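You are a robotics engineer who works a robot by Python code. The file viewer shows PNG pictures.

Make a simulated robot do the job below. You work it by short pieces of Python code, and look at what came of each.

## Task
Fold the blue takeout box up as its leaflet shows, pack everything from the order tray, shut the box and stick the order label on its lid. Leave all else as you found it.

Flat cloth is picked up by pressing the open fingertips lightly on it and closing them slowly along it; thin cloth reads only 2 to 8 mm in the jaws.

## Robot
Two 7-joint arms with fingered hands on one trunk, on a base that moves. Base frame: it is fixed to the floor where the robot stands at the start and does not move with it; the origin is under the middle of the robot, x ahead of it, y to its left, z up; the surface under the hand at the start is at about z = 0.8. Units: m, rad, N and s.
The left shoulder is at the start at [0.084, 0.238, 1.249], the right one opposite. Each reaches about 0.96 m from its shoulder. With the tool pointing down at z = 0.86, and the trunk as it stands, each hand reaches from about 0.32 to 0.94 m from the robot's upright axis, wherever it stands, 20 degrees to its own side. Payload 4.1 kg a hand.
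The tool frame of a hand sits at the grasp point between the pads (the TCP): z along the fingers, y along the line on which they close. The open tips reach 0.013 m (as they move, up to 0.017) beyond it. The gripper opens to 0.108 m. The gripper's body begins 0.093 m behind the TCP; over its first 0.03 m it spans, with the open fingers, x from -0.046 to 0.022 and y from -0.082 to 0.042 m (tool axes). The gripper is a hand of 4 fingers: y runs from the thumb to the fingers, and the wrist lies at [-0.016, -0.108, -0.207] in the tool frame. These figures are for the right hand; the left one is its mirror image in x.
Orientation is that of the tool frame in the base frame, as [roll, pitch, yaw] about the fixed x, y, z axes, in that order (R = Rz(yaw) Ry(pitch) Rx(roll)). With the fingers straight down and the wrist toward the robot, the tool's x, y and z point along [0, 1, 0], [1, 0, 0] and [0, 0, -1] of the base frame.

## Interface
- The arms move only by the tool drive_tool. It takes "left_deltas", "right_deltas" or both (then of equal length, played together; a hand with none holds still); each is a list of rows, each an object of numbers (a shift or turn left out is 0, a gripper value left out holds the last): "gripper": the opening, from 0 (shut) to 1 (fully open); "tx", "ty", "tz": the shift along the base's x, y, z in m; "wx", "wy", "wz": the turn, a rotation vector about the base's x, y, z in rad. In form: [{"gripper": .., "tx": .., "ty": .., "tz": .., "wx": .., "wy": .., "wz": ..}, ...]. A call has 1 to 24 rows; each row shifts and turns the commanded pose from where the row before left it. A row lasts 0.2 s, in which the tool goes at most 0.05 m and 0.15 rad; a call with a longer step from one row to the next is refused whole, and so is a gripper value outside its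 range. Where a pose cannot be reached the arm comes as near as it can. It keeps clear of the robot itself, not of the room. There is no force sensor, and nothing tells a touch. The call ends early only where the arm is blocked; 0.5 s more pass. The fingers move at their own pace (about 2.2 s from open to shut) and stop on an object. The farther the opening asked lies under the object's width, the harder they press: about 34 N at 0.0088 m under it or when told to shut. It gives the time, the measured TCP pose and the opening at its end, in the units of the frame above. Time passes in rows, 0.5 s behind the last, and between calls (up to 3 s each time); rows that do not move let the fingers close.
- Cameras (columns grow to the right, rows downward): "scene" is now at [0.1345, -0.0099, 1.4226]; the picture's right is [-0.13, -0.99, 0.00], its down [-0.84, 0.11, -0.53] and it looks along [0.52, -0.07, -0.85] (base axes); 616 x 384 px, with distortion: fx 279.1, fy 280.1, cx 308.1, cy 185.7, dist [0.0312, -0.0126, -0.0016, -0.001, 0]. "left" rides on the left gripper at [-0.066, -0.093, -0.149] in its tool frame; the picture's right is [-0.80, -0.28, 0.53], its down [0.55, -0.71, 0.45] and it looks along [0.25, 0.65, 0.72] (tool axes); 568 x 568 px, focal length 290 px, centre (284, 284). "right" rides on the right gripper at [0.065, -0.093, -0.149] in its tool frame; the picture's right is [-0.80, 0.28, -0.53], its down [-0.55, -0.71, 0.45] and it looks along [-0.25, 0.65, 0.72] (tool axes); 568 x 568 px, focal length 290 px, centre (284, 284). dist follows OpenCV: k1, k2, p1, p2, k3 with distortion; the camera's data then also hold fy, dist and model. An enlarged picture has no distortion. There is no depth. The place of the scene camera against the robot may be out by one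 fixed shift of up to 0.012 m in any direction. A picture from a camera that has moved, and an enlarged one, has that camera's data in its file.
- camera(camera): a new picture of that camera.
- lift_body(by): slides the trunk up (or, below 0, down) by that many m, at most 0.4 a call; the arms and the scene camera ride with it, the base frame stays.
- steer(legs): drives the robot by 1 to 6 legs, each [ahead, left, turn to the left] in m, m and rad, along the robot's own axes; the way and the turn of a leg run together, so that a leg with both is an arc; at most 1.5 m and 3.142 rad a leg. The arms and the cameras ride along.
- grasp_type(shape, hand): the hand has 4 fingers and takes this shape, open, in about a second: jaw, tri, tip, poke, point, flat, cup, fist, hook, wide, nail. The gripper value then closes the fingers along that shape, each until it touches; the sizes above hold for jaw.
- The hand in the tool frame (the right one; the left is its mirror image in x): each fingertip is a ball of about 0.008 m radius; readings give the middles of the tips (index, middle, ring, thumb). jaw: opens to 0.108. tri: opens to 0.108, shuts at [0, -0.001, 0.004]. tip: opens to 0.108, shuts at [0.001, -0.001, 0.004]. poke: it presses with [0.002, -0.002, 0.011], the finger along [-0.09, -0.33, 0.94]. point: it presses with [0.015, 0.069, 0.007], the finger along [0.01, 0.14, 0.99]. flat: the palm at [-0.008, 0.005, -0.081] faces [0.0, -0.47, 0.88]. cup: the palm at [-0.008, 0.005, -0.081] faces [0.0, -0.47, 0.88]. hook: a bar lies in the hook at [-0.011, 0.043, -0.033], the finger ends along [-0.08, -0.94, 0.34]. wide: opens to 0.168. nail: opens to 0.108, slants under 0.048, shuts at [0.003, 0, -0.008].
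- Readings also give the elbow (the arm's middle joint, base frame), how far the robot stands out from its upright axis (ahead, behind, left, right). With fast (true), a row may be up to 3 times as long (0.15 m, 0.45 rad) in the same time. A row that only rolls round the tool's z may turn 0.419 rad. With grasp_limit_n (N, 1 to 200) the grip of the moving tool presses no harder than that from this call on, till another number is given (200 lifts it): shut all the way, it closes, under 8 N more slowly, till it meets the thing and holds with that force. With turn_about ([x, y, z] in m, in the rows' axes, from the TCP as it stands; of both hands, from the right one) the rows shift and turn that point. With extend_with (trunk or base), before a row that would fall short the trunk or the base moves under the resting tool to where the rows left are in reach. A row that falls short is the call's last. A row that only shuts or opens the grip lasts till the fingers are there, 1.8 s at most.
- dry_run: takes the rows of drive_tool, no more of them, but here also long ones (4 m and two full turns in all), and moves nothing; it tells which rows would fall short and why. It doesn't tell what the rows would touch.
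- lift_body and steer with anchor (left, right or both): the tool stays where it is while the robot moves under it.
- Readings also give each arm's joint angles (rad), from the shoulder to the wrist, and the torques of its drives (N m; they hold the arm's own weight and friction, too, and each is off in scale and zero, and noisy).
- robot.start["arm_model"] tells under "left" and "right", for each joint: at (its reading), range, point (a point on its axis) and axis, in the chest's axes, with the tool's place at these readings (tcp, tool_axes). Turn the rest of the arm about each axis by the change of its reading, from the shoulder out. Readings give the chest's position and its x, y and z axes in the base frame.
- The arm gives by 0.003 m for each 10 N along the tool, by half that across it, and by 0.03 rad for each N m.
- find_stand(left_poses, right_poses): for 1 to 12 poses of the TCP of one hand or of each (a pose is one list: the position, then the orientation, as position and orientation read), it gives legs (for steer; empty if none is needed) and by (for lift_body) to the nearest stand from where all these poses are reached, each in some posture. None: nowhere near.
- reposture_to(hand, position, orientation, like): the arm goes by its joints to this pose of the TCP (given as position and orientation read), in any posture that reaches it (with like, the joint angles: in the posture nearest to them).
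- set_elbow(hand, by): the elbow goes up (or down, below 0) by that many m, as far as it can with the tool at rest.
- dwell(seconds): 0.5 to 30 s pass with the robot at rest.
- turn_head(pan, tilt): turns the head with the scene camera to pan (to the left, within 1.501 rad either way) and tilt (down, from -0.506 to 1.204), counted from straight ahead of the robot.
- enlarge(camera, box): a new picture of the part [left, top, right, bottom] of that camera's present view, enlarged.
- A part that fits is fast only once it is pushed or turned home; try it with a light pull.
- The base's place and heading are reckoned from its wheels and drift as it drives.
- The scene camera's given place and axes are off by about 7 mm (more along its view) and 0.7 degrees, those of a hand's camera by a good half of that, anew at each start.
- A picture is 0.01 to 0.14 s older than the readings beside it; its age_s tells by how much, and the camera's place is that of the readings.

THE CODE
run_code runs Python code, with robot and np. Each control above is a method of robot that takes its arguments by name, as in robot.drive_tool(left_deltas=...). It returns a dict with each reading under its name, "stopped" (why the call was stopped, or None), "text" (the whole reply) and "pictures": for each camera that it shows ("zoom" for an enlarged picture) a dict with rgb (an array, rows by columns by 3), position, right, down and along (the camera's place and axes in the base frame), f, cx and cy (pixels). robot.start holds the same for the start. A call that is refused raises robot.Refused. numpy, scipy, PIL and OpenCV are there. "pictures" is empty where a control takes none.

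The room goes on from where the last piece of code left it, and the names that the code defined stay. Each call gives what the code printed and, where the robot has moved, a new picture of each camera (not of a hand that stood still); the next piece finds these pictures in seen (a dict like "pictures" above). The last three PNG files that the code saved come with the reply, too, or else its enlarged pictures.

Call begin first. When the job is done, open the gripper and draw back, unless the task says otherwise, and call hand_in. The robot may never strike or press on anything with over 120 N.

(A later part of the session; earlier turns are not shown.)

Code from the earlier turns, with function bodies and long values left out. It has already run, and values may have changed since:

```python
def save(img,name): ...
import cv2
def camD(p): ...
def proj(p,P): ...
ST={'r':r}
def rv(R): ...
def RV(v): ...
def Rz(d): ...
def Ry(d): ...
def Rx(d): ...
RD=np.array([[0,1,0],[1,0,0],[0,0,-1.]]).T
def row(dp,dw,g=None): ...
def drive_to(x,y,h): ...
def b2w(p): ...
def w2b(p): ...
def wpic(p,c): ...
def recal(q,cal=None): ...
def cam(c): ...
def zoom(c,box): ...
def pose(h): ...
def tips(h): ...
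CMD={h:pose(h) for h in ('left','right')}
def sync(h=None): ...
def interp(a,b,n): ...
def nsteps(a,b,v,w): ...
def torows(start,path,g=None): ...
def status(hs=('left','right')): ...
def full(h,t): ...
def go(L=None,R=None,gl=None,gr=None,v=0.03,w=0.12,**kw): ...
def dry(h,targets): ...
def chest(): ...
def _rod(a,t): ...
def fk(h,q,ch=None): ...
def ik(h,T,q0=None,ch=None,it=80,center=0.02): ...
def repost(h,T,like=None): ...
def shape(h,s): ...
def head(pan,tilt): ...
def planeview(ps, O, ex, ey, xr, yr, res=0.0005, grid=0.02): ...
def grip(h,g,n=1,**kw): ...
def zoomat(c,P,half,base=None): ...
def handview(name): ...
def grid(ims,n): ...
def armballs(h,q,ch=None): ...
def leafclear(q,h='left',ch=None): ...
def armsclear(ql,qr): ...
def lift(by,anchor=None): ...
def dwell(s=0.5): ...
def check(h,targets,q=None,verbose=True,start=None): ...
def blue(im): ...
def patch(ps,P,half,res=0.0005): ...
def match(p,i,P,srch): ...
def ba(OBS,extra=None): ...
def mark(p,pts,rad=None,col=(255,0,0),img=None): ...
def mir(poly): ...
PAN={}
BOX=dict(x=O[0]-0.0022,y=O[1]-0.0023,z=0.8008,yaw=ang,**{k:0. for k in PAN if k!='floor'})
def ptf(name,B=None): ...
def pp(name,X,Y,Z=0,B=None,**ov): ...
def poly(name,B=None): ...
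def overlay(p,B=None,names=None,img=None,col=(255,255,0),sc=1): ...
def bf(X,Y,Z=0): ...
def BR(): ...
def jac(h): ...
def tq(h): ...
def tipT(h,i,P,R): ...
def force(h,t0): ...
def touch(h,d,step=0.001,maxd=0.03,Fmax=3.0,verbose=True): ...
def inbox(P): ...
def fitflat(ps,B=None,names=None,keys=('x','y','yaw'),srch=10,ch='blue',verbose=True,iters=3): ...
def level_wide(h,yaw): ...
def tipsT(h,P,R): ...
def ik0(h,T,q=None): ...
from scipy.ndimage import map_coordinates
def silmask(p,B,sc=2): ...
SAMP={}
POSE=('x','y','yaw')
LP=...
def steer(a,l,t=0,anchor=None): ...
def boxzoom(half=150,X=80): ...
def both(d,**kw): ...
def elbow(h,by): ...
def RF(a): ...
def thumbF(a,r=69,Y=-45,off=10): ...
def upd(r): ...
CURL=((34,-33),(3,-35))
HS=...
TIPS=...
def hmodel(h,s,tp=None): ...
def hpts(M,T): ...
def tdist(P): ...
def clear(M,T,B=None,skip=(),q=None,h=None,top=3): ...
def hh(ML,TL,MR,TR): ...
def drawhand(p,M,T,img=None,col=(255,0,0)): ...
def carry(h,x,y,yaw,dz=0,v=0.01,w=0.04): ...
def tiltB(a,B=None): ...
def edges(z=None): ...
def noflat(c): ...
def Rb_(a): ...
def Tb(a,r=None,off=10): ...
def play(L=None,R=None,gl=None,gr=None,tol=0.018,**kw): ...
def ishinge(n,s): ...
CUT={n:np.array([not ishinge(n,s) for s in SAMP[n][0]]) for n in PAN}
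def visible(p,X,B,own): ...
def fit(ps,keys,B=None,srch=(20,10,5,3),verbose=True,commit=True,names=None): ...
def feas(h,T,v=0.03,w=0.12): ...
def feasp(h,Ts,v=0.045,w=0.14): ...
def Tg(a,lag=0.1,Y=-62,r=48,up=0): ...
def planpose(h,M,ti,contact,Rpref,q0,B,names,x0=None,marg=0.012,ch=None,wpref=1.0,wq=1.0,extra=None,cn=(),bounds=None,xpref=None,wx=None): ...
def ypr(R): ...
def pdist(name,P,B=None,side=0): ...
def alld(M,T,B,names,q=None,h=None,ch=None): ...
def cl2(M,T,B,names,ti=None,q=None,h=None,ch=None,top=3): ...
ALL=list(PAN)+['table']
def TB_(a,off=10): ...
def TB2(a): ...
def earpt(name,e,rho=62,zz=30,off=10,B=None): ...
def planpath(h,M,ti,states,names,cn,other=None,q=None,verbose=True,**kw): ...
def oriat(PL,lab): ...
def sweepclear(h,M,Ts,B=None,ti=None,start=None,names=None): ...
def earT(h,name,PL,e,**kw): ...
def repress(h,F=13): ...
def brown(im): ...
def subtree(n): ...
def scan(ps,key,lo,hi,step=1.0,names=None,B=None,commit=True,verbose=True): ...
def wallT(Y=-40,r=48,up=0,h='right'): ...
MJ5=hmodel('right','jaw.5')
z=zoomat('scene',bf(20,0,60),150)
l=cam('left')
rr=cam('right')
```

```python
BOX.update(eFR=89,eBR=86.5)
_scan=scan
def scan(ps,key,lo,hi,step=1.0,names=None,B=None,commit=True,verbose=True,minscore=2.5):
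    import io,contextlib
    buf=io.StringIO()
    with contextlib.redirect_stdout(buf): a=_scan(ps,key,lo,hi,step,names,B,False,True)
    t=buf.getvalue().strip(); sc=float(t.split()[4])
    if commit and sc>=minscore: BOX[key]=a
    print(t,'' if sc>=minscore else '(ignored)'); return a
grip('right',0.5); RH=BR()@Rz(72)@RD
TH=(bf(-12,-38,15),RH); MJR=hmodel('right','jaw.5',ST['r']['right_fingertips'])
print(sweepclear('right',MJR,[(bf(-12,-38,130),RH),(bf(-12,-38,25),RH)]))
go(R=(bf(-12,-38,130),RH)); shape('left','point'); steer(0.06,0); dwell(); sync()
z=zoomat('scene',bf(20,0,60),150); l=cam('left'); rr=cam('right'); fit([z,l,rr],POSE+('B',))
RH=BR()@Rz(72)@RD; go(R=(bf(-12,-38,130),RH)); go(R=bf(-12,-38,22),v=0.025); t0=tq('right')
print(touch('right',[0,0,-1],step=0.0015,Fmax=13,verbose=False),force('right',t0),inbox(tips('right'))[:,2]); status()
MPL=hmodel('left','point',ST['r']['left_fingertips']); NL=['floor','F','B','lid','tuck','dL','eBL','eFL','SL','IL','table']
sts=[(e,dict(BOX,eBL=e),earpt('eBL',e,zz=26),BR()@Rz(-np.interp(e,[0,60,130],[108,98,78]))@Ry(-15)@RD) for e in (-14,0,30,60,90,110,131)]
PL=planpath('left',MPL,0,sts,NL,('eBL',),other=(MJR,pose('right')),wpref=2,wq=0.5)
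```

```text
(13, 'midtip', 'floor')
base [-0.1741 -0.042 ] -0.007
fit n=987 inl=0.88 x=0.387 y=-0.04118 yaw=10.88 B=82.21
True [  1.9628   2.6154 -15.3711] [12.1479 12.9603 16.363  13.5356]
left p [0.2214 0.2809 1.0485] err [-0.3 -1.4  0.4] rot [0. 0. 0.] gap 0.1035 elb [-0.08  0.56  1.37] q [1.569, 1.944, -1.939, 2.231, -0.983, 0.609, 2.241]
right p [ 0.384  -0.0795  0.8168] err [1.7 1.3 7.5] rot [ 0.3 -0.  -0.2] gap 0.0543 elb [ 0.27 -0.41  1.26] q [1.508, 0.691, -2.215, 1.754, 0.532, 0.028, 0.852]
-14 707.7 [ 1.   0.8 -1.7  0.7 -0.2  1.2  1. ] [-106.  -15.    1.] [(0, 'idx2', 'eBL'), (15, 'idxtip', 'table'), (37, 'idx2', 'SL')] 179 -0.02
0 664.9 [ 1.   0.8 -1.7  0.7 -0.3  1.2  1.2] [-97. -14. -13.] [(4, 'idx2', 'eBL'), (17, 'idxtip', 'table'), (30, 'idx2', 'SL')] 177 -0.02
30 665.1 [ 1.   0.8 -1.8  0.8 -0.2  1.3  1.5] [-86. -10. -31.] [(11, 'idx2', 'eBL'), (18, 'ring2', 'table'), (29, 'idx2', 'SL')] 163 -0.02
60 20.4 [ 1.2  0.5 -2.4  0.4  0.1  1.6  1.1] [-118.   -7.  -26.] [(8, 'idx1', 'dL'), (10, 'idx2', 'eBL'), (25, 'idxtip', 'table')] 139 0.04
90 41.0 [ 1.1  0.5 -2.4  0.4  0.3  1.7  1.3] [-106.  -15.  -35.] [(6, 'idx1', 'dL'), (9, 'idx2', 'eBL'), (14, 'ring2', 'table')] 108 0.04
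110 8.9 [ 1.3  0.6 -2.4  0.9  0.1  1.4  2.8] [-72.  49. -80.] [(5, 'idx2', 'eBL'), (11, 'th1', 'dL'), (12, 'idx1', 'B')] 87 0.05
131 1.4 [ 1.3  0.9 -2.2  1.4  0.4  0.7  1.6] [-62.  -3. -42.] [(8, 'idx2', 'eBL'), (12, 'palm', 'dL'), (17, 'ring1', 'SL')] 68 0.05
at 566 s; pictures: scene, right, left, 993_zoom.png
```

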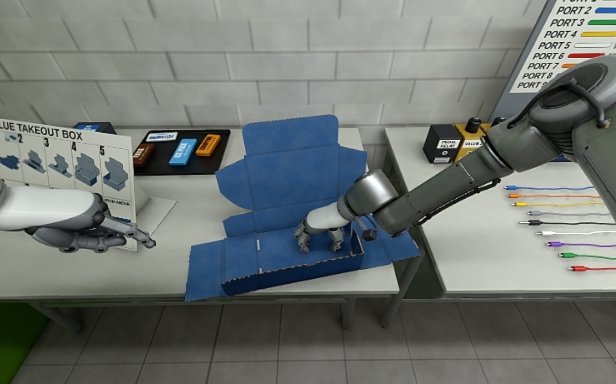

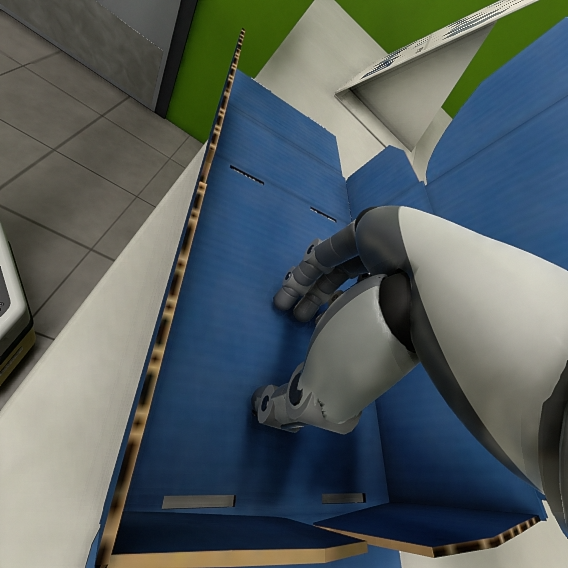

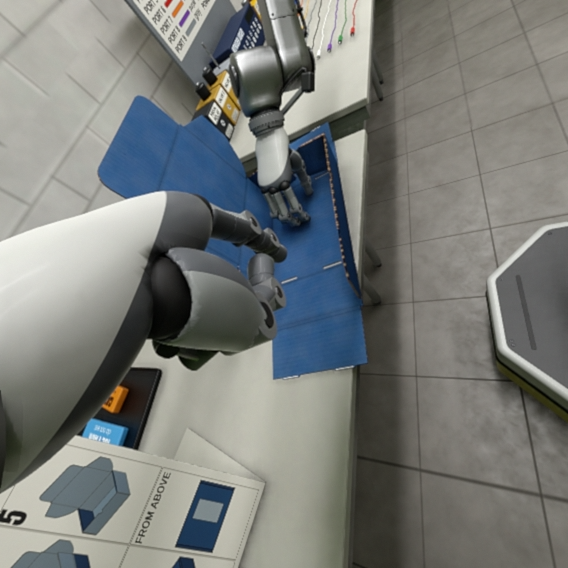

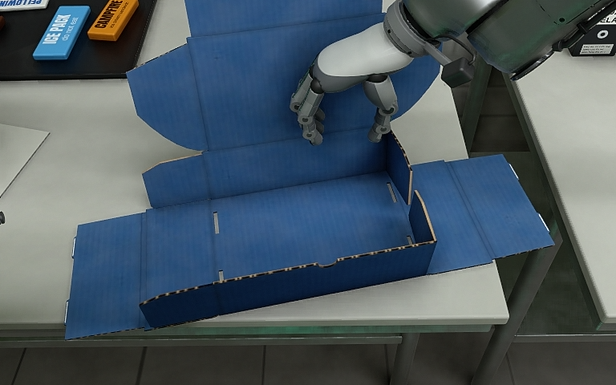

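```python
z=zoomat('scene',bf(20,0,60),150); l=cam('left'); rr=cam('right'); fit([z,l,rr],POSE+('B',))
MKL=hmodel('left','poke'); q0=np.array([0.7,0.9,-1.2,1.9,0.3,-0.9,0.9])
for nm,M in (('poke',MKL),('point',MPL)):
  for ry,pt,rl in ((-30,-5,15),(-55,0,0),(-20,0,15)):
    if nm=='point': pt+=15
    print(nm,ry,pt,rl)
    sts=[(e,dict(BOX,eBL=e),earpt('eBL',e,rho=66,zz=30),BR()@Rz(ry)@Ry(pt)@Rx(rl)@RD) for e in (-14,0,45,90,131)]
    PL=planpath('left',M,0,sts,NL,('eBL',),other=(MJR,pose('right')),wpref=2,wq=0.5,q=q0)
```

```text
fit n=878 inl=0.88 x=0.3862 y=-0.04175 yaw=10.83 B=82.05
poke -30 -5 15
-14 2.6 [ 0.4  1.  -1.   1.6  0.4  0.1  1.5] [-14. -13. -49.] [(5, 'idx2', 'eBL'), (19, 'idxtip', 'table'), (35, 'th2', 'SL')] 181 0.06
0 2.0 [ 0.5  1.  -1.1  1.6  0.3  0.2  1.3] [-26. -23. -41.] [(5, 'idx2', 'eBL'), (21, 'idxtip', 'table'), (34, 'th2', 'IL')] 180 0.05
45 1.2 [ 0.5  1.1 -1.1  1.8 -0.2 -0.1  1.6] [-35. -21. -24.] [(4, 'idx2', 'eBL'), (28, 'idxtip', 'table'), (34, 'idx1', 'dL')] 153 0.12
90 1.1 [ 0.4  0.9 -1.2  2.  -0.3 -0.8  1.8] [-11. -19. -22.] [(3, 'idx2', 'eBL'), (32, 'idxtip', 'table'), (39, 'th1', 'eFL')] 107 0.21
131 1.4 [ 0.5  0.7 -1.3  2.  -0.5 -1.2  2. ] [  3. -25. -22.] [(3, 'idx2', 'eBL'), (12, 'wrist', 'eFL'), (18, 'wrist', 'F')] 63 0.26
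poke -55 0 0
-14 2.2 [ 0.5  1.  -1.1  1.7  0.9  0.1  1. ] [-17. -15. -48.] [(5, 'idx2', 'eBL'), (19, 'idxtip', 'table'), (35, 'th2', 'SL')] 181 0.05
0 1.5 [ 0.6  1.1 -1.2  1.6  0.7  0.2  1. ] [-29. -24. -40.] [(5, 'idx2', 'eBL'), (21, 'idxtip', 'table'), (34, 'th2', 'IL')] 180 0.05
45 0.6 [ 0.7  1.1 -1.4  1.8  0.3  0.1  1.2] [-45. -17. -25.] [(3, 'idx2', 'eBL'), (23, 'idx1', 'dL'), (28, 'idxtip', 'table')] 153 0.1
90 1.2 [ 0.5  1.  -1.2  1.8  0.3 -0.   1.3] [-34. -17. -38.] [(3, 'idx2', 'eBL'), (25, 'mid1', 'dL'), (27, 'ring1', 'B')] 107 0.14
131 2.7 [ 0.4  0.8 -1.2  1.9 -0.5 -0.9  2.2] [  3. -18. -36.] [(4, 'idx2', 'eBL'), (12, 'wrist', 'eFL'), (26, 'ring1', 'B')] 63 0.23
poke -20 0 15
-14 3.4 [ 0.5  1.  -1.1  1.7 -0.  -0.3  2.3] [  7.   5. -51.] [(4, 'idx2', 'eBL'), (13, 'ring1', 'table'), (32, 'ring2', 'IL')] 181 0.09
0 2.2 [ 0.6  1.  -1.2  1.5 -0.1  0.2  2. ] [-24. -10. -43.] [(8, 'idx2', 'eBL'), (21, 'idxtip', 'table'), (38, 'idx2', 'SL')] 180 0.05
45 1.2 [ 0.7  1.1 -1.4  1.8 -0.6 -0.2  2.2] [-30. -16. -24.] [(4, 'idx2', 'eBL'), (28, 'idxtip', 'table'), (29, 'idx1', 'dL')] 153 0.14
90 1.1 [ 0.7  1.  -1.5  2.  -0.4 -0.8  2.2] [-12. -17. -23.] [(3, 'idx2', 'eBL'), (32, 'idxtip', 'table'), (40, 'mid1', 'dL')] 107 0.21
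131 1.5 [ 0.7  0.8 -1.6  2.  -0.5 -1.2  2.3] [  3. -24. -25.] [(3, 'idx2', 'eBL'), (12, 'wrist', 'eFL'), (22, 'wrist', 'F')] 63 0.25
point -30 10 15
-14 10.2 [ 0.6  0.9 -1.5  1.8 -0.8 -1.2  1. ] [-55. -14.  60.] [(-3, 'idx2', 'eBL'), (14, 'cam', 'IL'), (16, 'cam', 'SL')] 151 0.21
0 9.8 [ 0.5  0.9 -1.4  1.8 -0.8 -1.2  1.4] [-42. -29.  44.] [(-3, 'idx2', 'eBL'), (12, 'th1', 'IL'), (12, 'wrist', 'eFL')] 160 0.2
45 1.1 [ 0.7  1.3 -1.4  1.7 -0.8  0.1  2.2] [-50. -12. -10.] [(3, 'idx2', 'eBL'), (28, 'idxtip', 'table'), (37, 'idx2', 'SL')] 153 0.13
90 0.9 [ 0.9  1.2 -1.7  1.9 -0.8 -0.1  2.3] [-50. -12. -10.] [(11, 'idx2', 'eBL'), (32, 'idxtip', 'table'), (41, 'idx2', 'SL')] 107 0.17
131 0.8 [ 1.2  1.1 -2.   1.9 -0.5 -0.3  2.2] [-48. -10.  -9.] [(12, 'idx2', 'eBL'), (30, 'idxtip', 'table'), (40, 'idx2', 'floor')] 63 0.2
point -55 15 0
-14 30.0 [ 0.8  1.1 -1.2  1.7  2.  -0.7  1.1] [-11.  44. -59.] [(-5, 'idx2', 'eBL'), (19, 'idxtip', 'table'), (26, 'ring1', 'IL')] 181 0.05
0 10.0 [ 0.9  1.1 -1.2  1.7  1.9 -0.8  0.7] [-23.  33. -47.] [(-1, 'idx2', 'eBL'), (21, 'idxtip', 'table'), (31, 'ring1', 'IL')] 180 0.05
45 0.1 [ 1.   1.2 -1.3  1.9  1.5 -0.8  0.1] [-62.  15. -13.] [(4, 'idx2', 'eBL'), (28, 'idxtip', 'table'), (28, 'mid1', 'dL')] 153 0.11
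90 0.1 [ 1.   1.1 -1.4  2.1  1.2 -0.9  0.4] [-62.  16.  -8.] [(6, 'idx2', 'eBL'), (23, 'ring1', 'dL'), (32, 'idxtip', 'table')] 107 0.17
131 0.0 [ 1.   1.  -1.4  2.1  1.  -1.   0.6] [-56.  15.  -1.] [(7, 'idx2', 'eBL'), (26, 'ring1', 'dL'), (27, 'ring1', 'lid')] 63 0.21
point -20 15 15
-14 11.6 [ 0.6  1.  -1.5  1.9 -0.6 -1.1  1.4] [-46. -21.  38.] [(-3, 'idx2', 'eBL'), (12, 'cam', 'eFL'), (19, 'idxtip', 'table')] 166 0.19
0 10.2 [ 0.5  0.9 -1.5  1.8 -0.8 -1.3  1.5] [-39. -30.  40.] [(-3, 'idx2', 'eBL'), (12, 'th1', 'IL'), (12, 'wrist', 'eFL')] 161 0.2
45 1.9 [ 0.7  1.3 -1.5  1.8 -0.8 -0.   2.3] [-40. -12. -17.] [(3, 'idx2', 'eBL'), (28, 'idxtip', 'table'), (34, 'ring2', 'IL')] 153 0.14
90 1.2 [ 1.   1.2 -1.9  1.9 -0.7 -0.1  2.4] [-43.  -7. -18.] [(11, 'idx2', 'eBL'), (32, 'idxtip', 'table'), (41, 'idx2', 'SL')] 107 0.17
131 1.0 [ 1.2  1.1 -2.1  1.9 -0.5 -0.3  2.4] [-41.  -5. -16.] [(12, 'idx2', 'eBL'), (30, 'idxtip', 'table'), (40, 'idx2', 'floor')] 63 0.2
at 566 s; pictures: 1020_zoom.png
```

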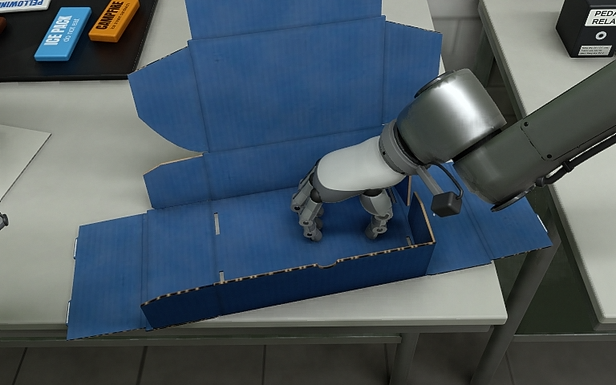

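```python
def handleaf(M,T): return (np.linalg.norm(hpts(M,T)[:,None]-LP[None],axis=2).min(1)-M[1]).min()
chs=(chest()[0]+[0.03,0,0.1],chest()[1]); res=[]
ES=(-14,0,45,90,131)
for ry in (-10,-25,-40,-55,-70):
  for pt in (5,-10,-20):
    for rl in (0,-10,-20,-30):
        R=BR()@Rz(ry)@Ry(pt)@Rx(rl)@RD; c=[];lf=[]
        for e in ES:
            T=(earpt('eBL',e,rho=66,zz=30)-R@MKL[0][0],R); B=dict(BOX,eBL=e)
            D=alld(MKL,T,B,NL); D[NL.index('eBL'),0]=1; i2=[i for i,n in enumerate(MKL[2]) if n=='idx2']; D[NL.index('eBL'),i2]+=0.008
            c.append(D.min()*1000); lf.append(handleaf(MKL,T))
        res.append((round(min(c)),ry,pt,rl,np.round(c),round(min(lf),3)))
res.sort(key=lambda r:-r[0])
for r_ in res[:10]:
    R=BR()@Rz(r_[1])@Ry(r_[2])@Rx(r_[3])@RD; T=(earpt('eBL',-14,rho=66,zz=30)-R@MKL[0][0],R); q,ep,er,P=ik('left',T,[1.0,0.8,-1.6,1.7,0.2,-0.5,1.5],ch=chs,center=0)
    print(r_,np.round(q,1),round(leafclear(q,'left',chs),3))
```

```text
(0, -10, -20, -30, array([-0.,  3., 11., 13.,  2.]), np.float64(0.122)) [ 0.2  0.7 -0.8  1.5 -0.5 -0.2  1.8] 0.115
(-1, -10, -20, -20, array([-1.,  1.,  5.,  9.,  1.]), np.float64(0.14)) [ 0.3  0.8 -1.   1.6 -0.6 -0.4  1.9] 0.135
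(-2, -10, -10, -30, array([ 1.,  1.,  9., 13., -2.]), np.float64(0.116)) [ 0.4  0.9 -1.1  1.6 -0.2 -0.3  1.8] 0.108
(-3, -10, -20, -10, array([-3., -2.,  1.,  3., -1.]), np.float64(0.157)) [ 0.4  0.8 -1.2  1.6 -0.5 -0.7  1.9] 0.152
(-4, -10, -10, -20, array([ 0., -0.,  5.,  8., -4.]), np.float64(0.137)) [ 0.5  0.9 -1.2  1.6 -0.2 -0.5  1.8] 0.132
(-5, -10, -20, 0, array([-5., -5., -5., -3., -4.]), np.float64(0.174)) [ 0.5  0.8 -1.4  1.7 -0.4 -1.   1.8] 0.169
(-7, -10, -10, -10, array([-4., -1.,  0.,  1., -7.]), np.float64(0.155)) [ 0.6  0.9 -1.3  1.7 -0.2 -0.8  1.8] 0.151
(-7, -25, -20, -20, array([ 1.,  1.,  7.,  7., -7.]), np.float64(0.111)) [ 0.3  0.8 -1.   1.5 -0.4 -0.1  1.7] 0.104
(-7, -25, -20, -30, array([ 3.,  4., 13., 11., -7.]), np.float64(0.082)) [ 0.3  0.8 -0.9  1.4 -0.2  0.1  1.6] 0.077
(-7, -40, -10, -10, array([-2., -1.,  0., -5., -7.]), np.float64(0.105)) [ 0.7  1.  -1.5  1.6 -0.  -0.2  1.5] 0.102
at 566 s; pictures: none, as the robot has not moved
```

```python
shape('left','poke'); lift(0.08,anchor='right'); steer(0.02,0,anchor='right'); dwell(); sync('left'); repress('right'); status()
MKL=hmodel('left','poke',ST['r']['left_fingertips'])
z=zoomat('scene',bf(20,0,60),150); l=cam('left'); rr=cam('right'); fit([z,l,rr],POSE+('B',))
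def ori(ry,pt,rl): return BR()@Rz(ry)@Ry(pt)@Rx(rl)@RD
PL=[(e,(None,ori(*o)),None) for e,o in ((-14,(-22,-20,-30)),(45,(-22,-20,-27)),(90,(-12,-18,-27)),(131,(0,-20,-27)))]
q=np.array(ST['r']['left_joint angles']); KW=dict(rho=66,zz=30)
for e in (-14,0,25,45,70,90,110,131):
    T=earT('left','eBL',PL,e,**KW); q,ep,er,P=ik0('left',T,q); print(e,np.round(q,1),cl2(MKL,T,dict(BOX,eBL=e),ALL,0,q,'left',top=4),hh(MKL,T,MJR,pose('right'))[0],round(leafclear(q),3))
T1=earT('left','eBL',PL,-16,**KW); Tm=(T1[0]+BR()@[0,0.045,0.02],T1[1]); Tu=(T1[0]+BR()@[-0.08,0.05,0.1],T1[1])
print(sweepclear('left',MKL,[Tu,Tm,T1]),feasp('left',[Tu,Tm,T1]+[earT('left','eBL',PL,e,**KW) for e in (30,60,90,128)])); check('left',[Tu,Tm,T1])
```

```text
base [-0.1551 -0.0444] -0.01
press True [  1.2  -1.  -14.9] [10.7 10.8 15.  11.6]
left p [0.2411 0.2811 1.1283] err [-1.2  1.  -0.7] rot [0. 0. 0.] gap 0.0 elb [-0.05  0.56  1.45] q [1.655, 1.943, -2.026, 2.229, -0.991, 0.609, 2.246]
right p [ 0.3851 -0.078   0.8155] err [0.4 1.  6.9] rot [-0.2  0.  -0.1] gap 0.0541 elb [ 0.28 -0.41  1.26] q [1.3, 0.635, -2.131, 1.648, 0.508, -0.03, 0.747]
fit n=760 inl=0.87 x=0.3865 y=-0.04119 yaw=10.79 B=81.95
-14 [ 0.3  0.8 -0.9  1.4 -0.4  0.1  1.8] [(4, 'idx2', 'eBL'), (19, 'idxtip', 'table'), (37, 'th2', 'SL'), (38, 'th2', 'IL')] 180 0.082
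0 [ 0.3  0.8 -0.9  1.5 -0.4  0.   1.8] [(5, 'thumbtip', 'eBL'), (21, 'idxtip', 'table'), (37, 'idx1', 'dL'), (39, 'th2', 'IL')] 178 0.093
25 [ 0.2  0.9 -0.9  1.6 -0.5 -0.1  1.8] [(6, 'idx2', 'eBL'), (25, 'idxtip', 'table'), (35, 'idx1', 'dL'), (39, 'idx2', 'SL')] 167 0.121
45 [ 0.2  0.9 -0.9  1.7 -0.5 -0.1  1.8] [(6, 'idx2', 'eBL'), (28, 'idxtip', 'table'), (39, 'idx1', 'dL'), (42, 'idx2', 'SL')] 152 0.146
70 [ 0.2  0.9 -1.   1.8 -0.5 -0.3  1.8] [(5, 'idx2', 'eBL'), (31, 'idxtip', 'table'), (39, 'mid1', 'dL'), (44, 'idx2', 'SL')] 128 0.178
90 [ 0.2  0.8 -1.   1.8 -0.5 -0.5  1.8] [(4, 'idx2', 'eBL'), (32, 'idxtip', 'table'), (38, 'mid1', 'dL'), (41, 'mid1', 'B')] 105 0.202
110 [ 0.2  0.7 -1.   1.8 -0.5 -0.7  1.9] [(2, 'idx2', 'eBL'), (30, 'wrist', 'eFL'), (32, 'idxtip', 'table'), (35, 'mid1', 'B')] 82 0.225
131 [ 0.2  0.6 -1.   1.8 -0.6 -0.8  1.9] [(1, 'idx2', 'eBL'), (20, 'wrist', 'eFL'), (25, 'ring1', 'B'), (29, 'mid1', 'lid')] 62 0.245
(-5, 'th2', 'eBL') ok
left [0.38  0.2   0.928] q [ 0.15  1.12 -0.84  1.93 -0.15 -0.13  1.62] ep,er,leaf,arms [0.    0.    0.119 0.258] elb [-0.02  0.53  1.15]
left [0.46  0.21  0.848] q [ 0.31  0.93 -0.93  1.51 -0.08  0.06  1.52] ep,er,leaf,arms [0.    0.    0.062 0.252] elb [0.04 0.48 1.1 ]
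left [0.468 0.166 0.828] q [ 0.33  0.82 -0.94  1.47 -0.09  0.    1.48] ep,er,leaf,arms [0.    0.    0.07  0.205] elb [0.05 0.45 1.07]
at 579 s; pictures: scene, left, 1055_zoom.png
```

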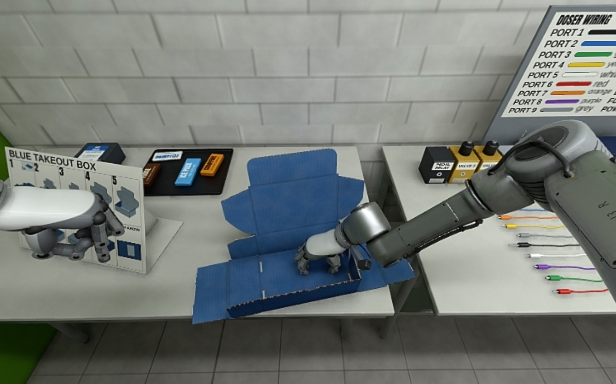

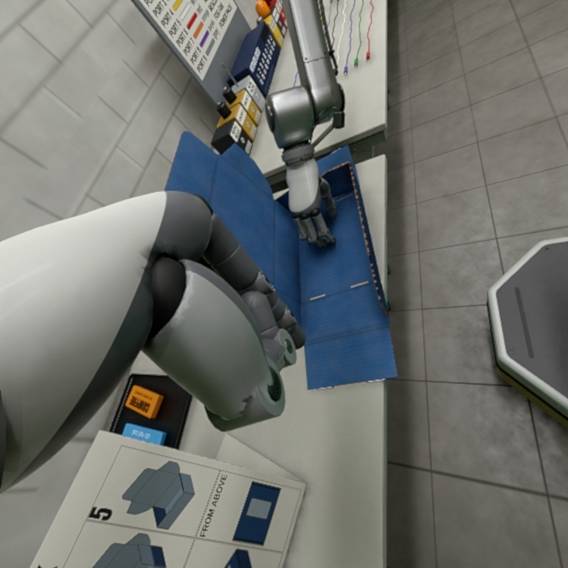

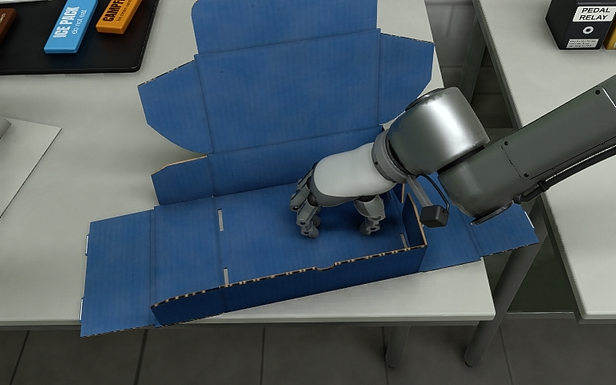

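```python
def ET(e): return earT('left','eBL',PL,e,rho=65,zz=np.interp(e,[0,40],[40,32]))
T1=ET(-11); Tm=(T1[0]+BR()@[0,0.04,0.02],T1[1]); Tu=(T1[0]+BR()@[-0.08,0.05,0.1],T1[1]); print(sweepclear('left',MKL,[Tu,Tm,T1]))
def lc(): 
    c=leafclear(ST['r']['left_joint angles']); print('leaf',round(c,3)); 
    if c<0.025: raise RuntimeError('leaflet near')
go(L=Tu); sync('left'); lc(); go(L=Tm,v=0.02); lc(); go(L=T1,v=0.012); lc()
play(L=[ET(e) for e in np.arange(-8,81,4)]); dwell()
BOX['eBL']=80; z=zoomat('scene',bf(20,60,60),100); rr=cam('right'); fit([z,rr],POSE+('B','eBL')); im=overlay(z)
play(L=[ET(e) for e in np.arange(84,125,4)]); dwell()
BOX['eBL']=126; z=zoomat('scene',bf(20,60,60),100); rr=cam('right'); fit([z,rr],POSE+('B','eBL')); im2=overlay(z)
play(L=[ET(e) for e in np.arange(120,59,-5)]); dwell()
BOX['eBL']=85; z=zoomat('scene',bf(20,60,60),100); rr=cam('right'); l=cam('left'); fit([z,rr,l],POSE+('B','eBL')); scan([z,rr,l],'eBL',65,110); save(np.hstack([im2,overlay(z)]),'a.png')
```

```text
(-3, 'th2', 'eBL')
leaf 0.129
leaf 0.074
leaf 0.091
fit n=307 inl=0.80 x=0.3856 y=-0.03928 yaw=10.74 B=91.73 eBL=79.71
fit n=335 inl=0.87 x=0.3861 y=-0.04171 yaw=10.74 B=87.87 eBL=122.1
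fit n=441 inl=0.80 x=0.3862 y=-0.04204 yaw=10.68 B=86.88 eBL=85.88
scan eBL 86.0 score 14.2 2nd 2.9
at 599 s; pictures: scene, right, left, a.png
```

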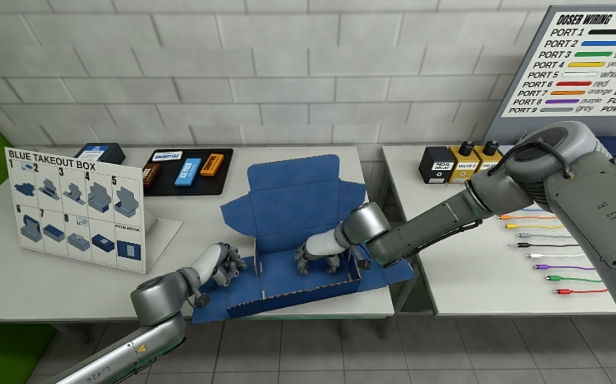

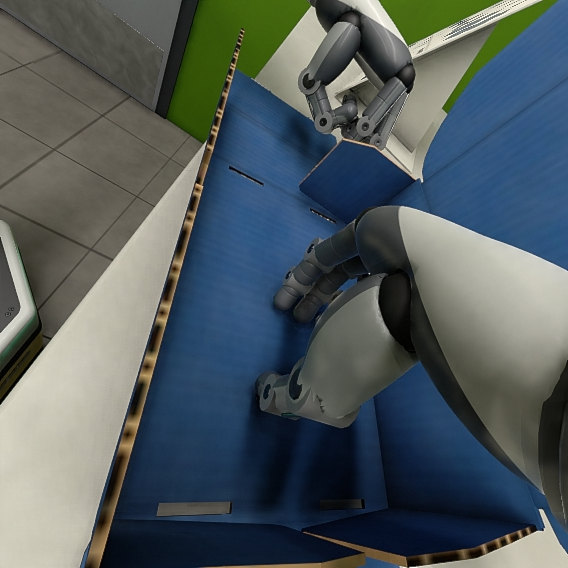

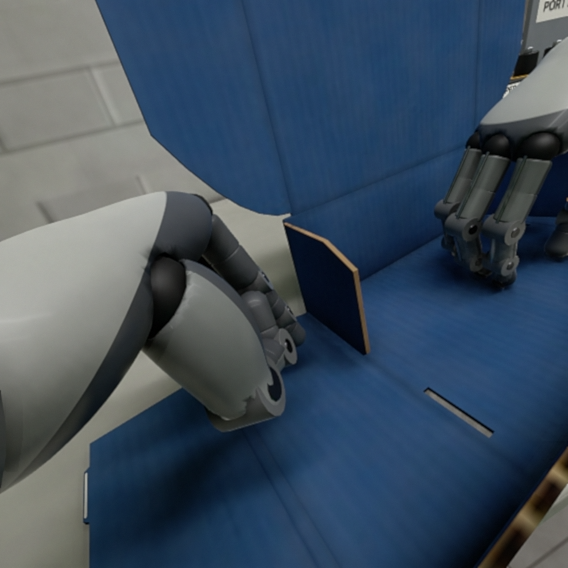

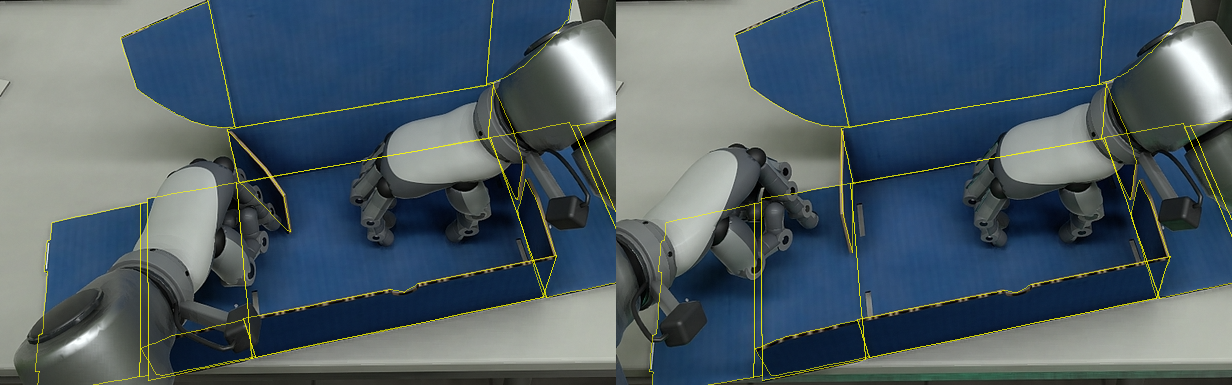

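```python
go(L=CMD['left'][0]+BR()@[-0.01,0.03,0.1],v=0.025); lc(); shape('left','point'); dwell(); sync('left'); MPL=hmodel('left','point',ST['r']['left_fingertips'])
PL=[(e,(None,ori(*o)),None) for e,o in ((-14,(-61,-22,0)),(60,(-74,-19,0)),(100,(-76,-18,0)),(131,(-66,-18,2)))]
def ET(e): return earT('left','eFL',PL,e,zz=26)
q=np.array(ST['r']['left_joint angles'])
for e in (-14,0,45,90,110,130):
    T=ET(e); q,ep,er,P=ik0('left',T,q); print(e,np.round(q,1),cl2(MPL,T,dict(BOX,eFL=e),ALL,0,q,'left',top=3),hh(MPL,T,MJR,pose('right'))[0],round(leafclear(q),3))
T1=ET(-14); Tm=(T1[0]+BR()@[0,0.04,0.015],T1[1]); Tu=(T1[0]+BR()@[0.02,0.05,0.08],T1[1]); sc=sweepclear('left',MPL,[Tu,Tm,T1]); print(sc,feasp('left',[Tu,Tm,T1]+[ET(e) for e in (30,60,90,128)]))
```

```text
leaf 0.167
-14 [-0.2  1.  -0.9  1.9 -0.6  0.   1.1] [(2, 'idx2', 'eFL'), (26, 'idxtip', 'table'), (35, 'ring2', 'IL')] 187 0.247
0 [-0.1  1.  -0.9  1.9 -0.5  0.1  1.1] [(4, 'idx2', 'eFL'), (20, 'idxtip', 'table'), (28, 'ring2', 'IL')] 183 0.228
45 [ 0.2  1.1 -1.1  1.7 -0.5  0.2  1.2] [(11, 'idx2', 'eFL'), (21, 'idxtip', 'table'), (29, 'idx2', 'SL')] 155 0.169
90 [ 0.4  1.1 -1.3  1.7 -0.5  0.2  1.3] [(13, 'idx2', 'eFL'), (23, 'idxtip', 'table'), (29, 'idx2', 'eBL')] 110 0.152
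110 [ 0.4  1.  -1.3  1.7 -0.5  0.1  1.3] [(11, 'idx2', 'eFL'), (23, 'idxtip', 'table'), (25, 'ring1', 'eBL')] 89 0.173
130 [ 0.4  1.  -1.3  1.8 -0.6 -0.1  1.3] [(7, 'idx2', 'eFL'), (15, 'ring1', 'eBL'), (22, 'idxtip', 'table')] 71 0.212
(15, 'idxtip', 'eFL') ok
at 602 s; pictures: scene, left
```

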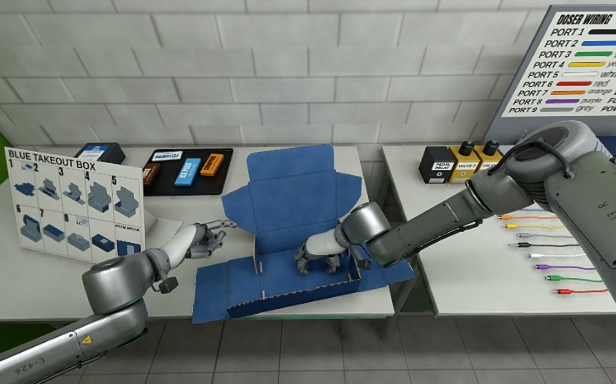

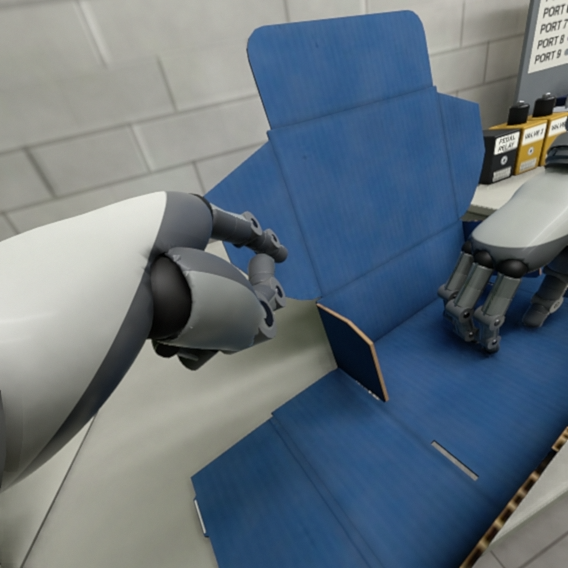

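```python
go(L=Tu); sync('left'); go(L=Tm,v=0.02); go(L=T1,v=0.012); lc()
play(L=[ET(e) for e in list(np.arange(-10,127,4))+[127]]); dwell()
BOX['eFL']=127; z=zoomat('scene',bf(20,60,60),100); rr=cam('right'); fit([z,rr],POSE+('F','eFL'))
play(L=[ET(e) for e in np.arange(123,59,-5)]); go(L=CMD['left'][0]+BR()@[0,0.04,0.04]); dwell()
BOX['eFL']=87; z=zoomat('scene',bf(10,10,60),100); rr=cam('right'); l=cam('left'); ps=[z,rr,l]; fit(ps,POSE+('B',)); scan(ps,'F',75,100,0.5)
for k in ('eFL','eBL','eFR','eBR'): scan(ps,k,65,110)
save(np.hstack([overlay(z),overlay(rr)[:385]]),'a.png')
```

```text
leaf 0.248
fit n=357 inl=0.91 x=0.3865 y=-0.04183 yaw=10.84 F=87.52 eFL=128.3
fit n=768 inl=0.90 x=0.3867 y=-0.04281 yaw=10.86 B=76.56
scan F 87.5 score 49.6 2nd 17.0 
scan eFL 85.6 score 5.4 2nd 3.7 
scan eBL 85.4 score 6.1 2nd 1.3 
scan eFR 91.1 score 9.6 2nd 4.7 
scan eBR 89.0 score 11.8 2nd 4.1
at 619 s; pictures: scene, left, a.png
```

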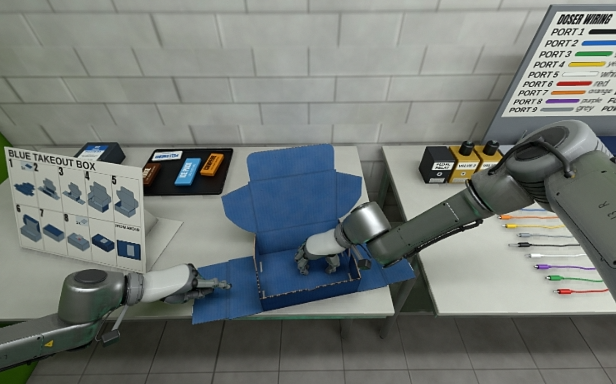

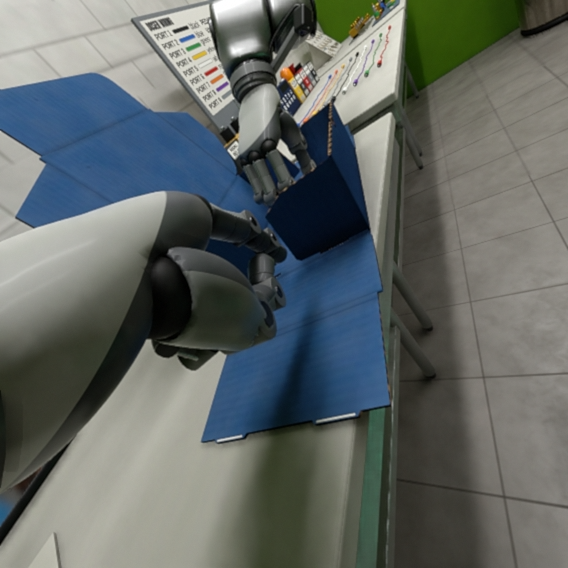

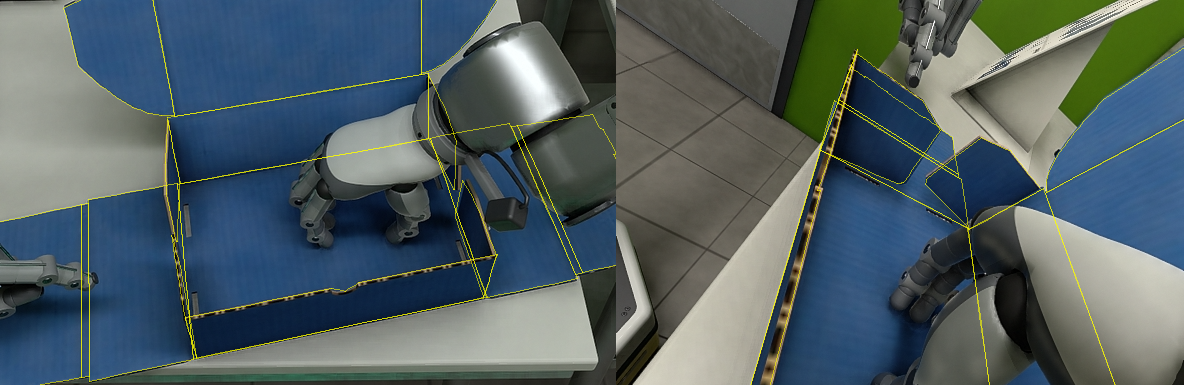

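```python
R=ori(-72,-45,0)
def EP(b,up=0): return tipT('left',0,pp('eBL',84.5+77+9+up,124+46,3,dict(BOX,B=b)),R)
q=np.array(ST['r']['left_joint angles'])
for b in (76,84,91):
    T=EP(b); q,ep,er,P=ik0('left',T,q); print(b,np.round(q,1),cl2(MPL,T,dict(BOX,B=b),ALL,0,q,'left',top=4),round(leafclear(q),3),np.round(inbox(T[0]+T[1]@MPL[0][0])))
Tu=(EP(76,20)[0]+BR()@[-0.02,0.04,0],R); sc=sweepclear('left',MPL,[Tu,EP(76,8)]); print(sc); assert sc[0]>=0
go(L=Tu); lc(); sync('left'); go(L=EP(76,8),v=0.015); play(L=[EP(b) for b in (76,79,82,85,88,91,93)]); dwell()
BOX['B']=89; z=zoomat('scene',bf(30,30,80),110); rr=cam('right'); fit([z,rr],POSE+('B',),srch=(30,15,6,3)); im=overlay(z)
go(L=CMD['left'][0]+BR()@[0,0,0.03],v=0.01); go(L=CMD['left'][0]+BR()@[-0.06,0.06,0.0]); dwell()
z=zoomat('scene',bf(30,30,80),110); rr=cam('right'); fit([z,rr],POSE+('B',),srch=(30,15,6,3)); scan([z,rr],'eBL',65,110); save(np.hstack([im,overlay(z)]),'a.png')
```

```text
76 [ 0.2  0.8 -0.8  1.3 -0.3  0.6  0.9] [(6, 'idx2', 'eBL'), (25, 'ring1', 'dL'), (45, 'idx2', 'B'), (47, 'idx2', 'lid')] 0.08 [ 60. 124.  95.]
84 [ 0.2  0.8 -0.8  1.4 -0.3  0.6  0.9] [(6, 'idx2', 'eBL'), (26, 'ring1', 'dL'), (45, 'idx2', 'B'), (47, 'idx2', 'lid')] 0.09 [ 47. 124.  90.]
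91 [ 0.2  0.8 -0.8  1.4 -0.3  0.6  0.9] [(7, 'idx2', 'eBL'), (28, 'ring1', 'dL'), (38, 'idx2', 'eFL'), (45, 'idx2', 'B')] 0.097 [ 36. 124.  85.]
(9, 'idxtip', 'eBL')
leaf 0.089
fit n=439 inl=0.86 x=0.3866 y=-0.04218 yaw=10.83 B=81.32
fit n=452 inl=0.88 x=0.3866 y=-0.04249 yaw=10.83 B=81.25
scan eBL 80.5 score 4.8 2nd 1.2
at 627 s; pictures: scene, left, a.png
```

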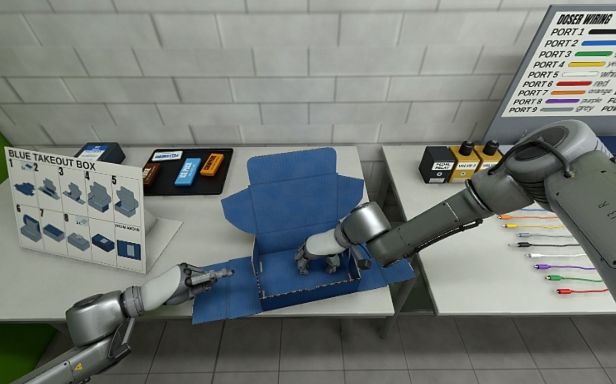

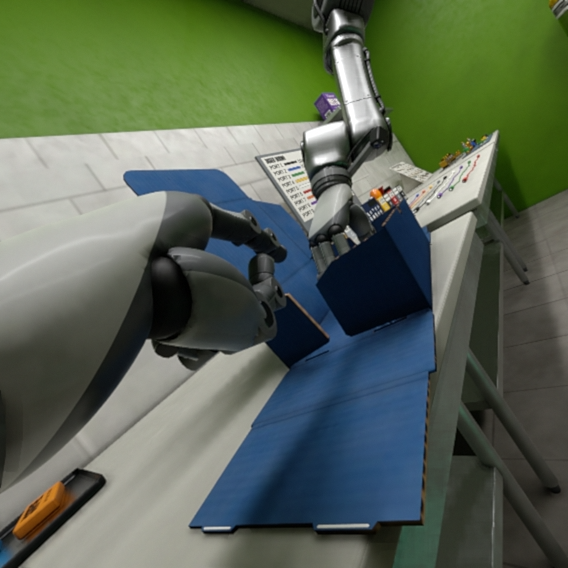

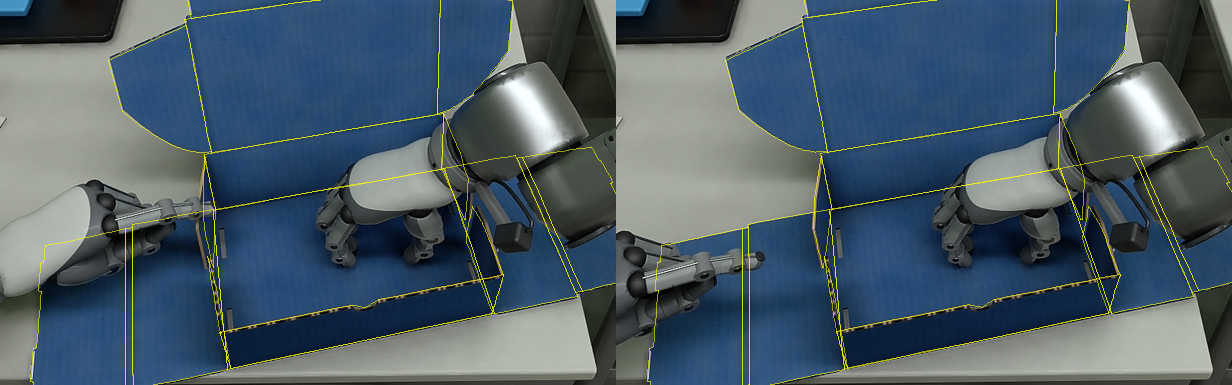

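```python
go(L=CMD['left'][0]+BR()@[-0.04,0.0,0.04]); shape('left','tip'); grip('left',0.35); dwell(); sync('left')
print(ST['r']['left_fingertips'])
HS['tip.35']=(((36,-37),(30,-11)),CURL,((-43,-54),(-38,-19))); TIPS['tip.35']=[[1.5,27,4],[-9,-5,-51],[-26.6,-8,-60],[-3,-27,3]]
MT=hmodel('left','tip.35',ST['r']['left_fingertips'])
def EG(b,e,up=0):
    B=dict(BOX,B=b,eBL=e); Rm,t=ptf('eBL',B); R0,_=ptf('eBL',dict(BOX,B=90,eBL=90))
    return (pp('eBL',84.5+42+up,124+63,2,B),Rm@R0.T@ori(-78,0,0))
q=np.array(ST['r']['left_joint angles'])
for b,e,up in ((81,80.5,60),(81,80.5,0),(91,89,0),(91,89,60)):
    T=EG(b,e,up); q,ep,er,P=ik0('left',T,q); print(b,e,np.round(q,1),cl2(MT,T,dict(BOX,B=b,eBL=e),ALL,None,q,'left',top=4),round(leafclear(q),3),hh(MT,T,MJR,pose('right')))
```

```text
[[0.0003, 0.027, 0.0042], [0.0098, -0.0038, -0.0506], [0.0274, -0.0088, -0.061], [0.0029, -0.0269, 0.0024]]
81 80.5 [ 1.3  0.9 -2.   1.5 -0.5  0.5  1.8] [(20, 'palm', 'dL'), (20, 'palm', 'lid'), (27, 'thumbtip', 'eBL'), (39, 'palm', 'tuck')] 0.152 (88, 'idxtip', 'mid1')
81 80.5 [ 1.2  0.9 -1.9  1.5 -0.5  0.4  1.7] [(-9, 'ring2', 'eBL'), (16, 'wrist', 'dL'), (19, 'palm', 'lid'), (23, 'ring1', 'B')] 0.142 (69, 'idx2', 'mid1')
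91 89 [ 1.2  0.9 -2.1  1.6 -0.6  0.   1.9] [(-9, 'ring2', 'eBL'), (17, 'ring1', 'lid'), (18, 'palm', 'dL'), (19, 'ring1', 'B')] 0.187 (57, 'idx1', 'mid1')
91 89 [ 1.4  0.9 -2.2  1.8 -0.6  0.   2. ] [(18, 'ring1', 'lid'), (19, 'palm', 'dL'), (27, 'thumbtip', 'eBL'), (36, 'thumbtip', 'eFL')] 0.206 (74, 'idxtip', 'mid1')
at 631 s; pictures: scene, left
```

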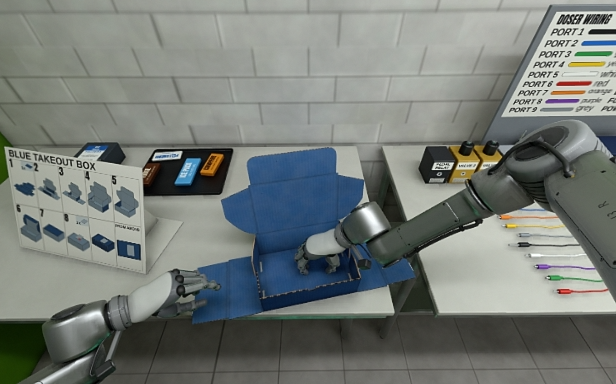

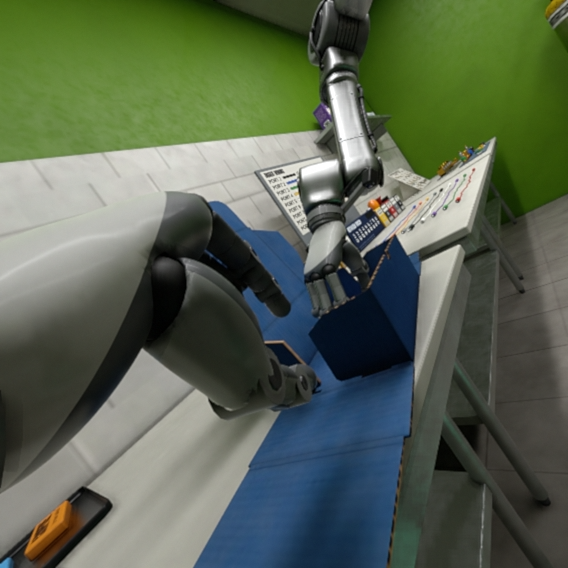

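```python
shape('left','jaw'); grip('left',0.35); dwell(); sync('left')
HS['jaw.35']=(((36,-37),(30,-11)),((48,-38),(36,-11)),((-43,-54),(-38,-19))); TIPS['jaw.35']=[[8.6,27,4],[-10,27,4],[-27.5,27,0],[-2,-27,2.5]]
MT=hmodel('left','jaw.35',ST['r']['left_fingertips'])
def EG(b,e,up=0):
    B=dict(BOX,B=b,eBL=e); Rm,t=ptf('eBL',B); R0,_=ptf('eBL',dict(BOX,B=90,eBL=90))
    return (pp('eBL',84.5+48+up,124+62,2.5,B),Rm@R0.T@ori(-86,0,0))
Tu=(EG(81,80.5,70)[0]+BR()@[-0.03,0.03,0],EG(81,80.5,70)[1])
sc=sweepclear('left',MT,[Tu,EG(81,80.5,55),EG(81,80.5)]); print(sc,cl2(MT,EG(91,89),dict(BOX,B=91,eBL=89),ALL),cl2(MT,EG(91,89,55),dict(BOX,B=91,eBL=89),ALL)); assert sc[0]>3
go(L=Tu); lc(); sync('left'); go(L=EG(81,80.5,55),v=0.02); lc(); go(L=EG(81,80.5),v=0.015); lc()
grip('left',0.0,3,grasp_limit_n=10)
go(L=EG(91,89),v=0.003,w=0.03); dwell()
BOX.update(B=90,eBL=89); z=zoomat('scene',bf(30,30,80),110); rr=cam('right'); fit([z,rr],POSE+('B',),srch=(30,15,6,3)); im=overlay(z)
grip('left',0.35,2); go(L=EG(91,89,55),v=0.015); go(L=CMD['left'][0]+BR()@[-0.06,0.05,0.01]); dwell()
z=zoomat('scene',bf(30,30,80),110); rr=cam('right'); fit([z,rr],POSE+('B',),srch=(30,15,6,3)); scan([z,rr],'eBL',65,110);scan([z,rr],'eFL',65,110); save(np.hstack([im,overlay(z)]),'a.png')
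```

```text
(5, 'wrist', 'dL') [(15, 'thumbtip', 'eBL'), (16, 'wrist', 'dL'), (19, 'palm', 'lid')] [(20, 'palm', 'dL'), (20, 'palm', 'lid'), (26, 'thumbtip', 'eBL')]
leaf 0.151
leaf 0.147
leaf 0.138
fit n=418 inl=0.85 x=0.3865 y=-0.04266 yaw=10.91 B=89.97
fit n=451 inl=0.85 x=0.3865 y=-0.04266 yaw=10.91 B=90.12
scan eBL 84.5 score 1.9 2nd 1.0 (ignored)
scan eFL 84.2 score 3.7 2nd 3.5
at 649 s; pictures: scene, left, a.png
```

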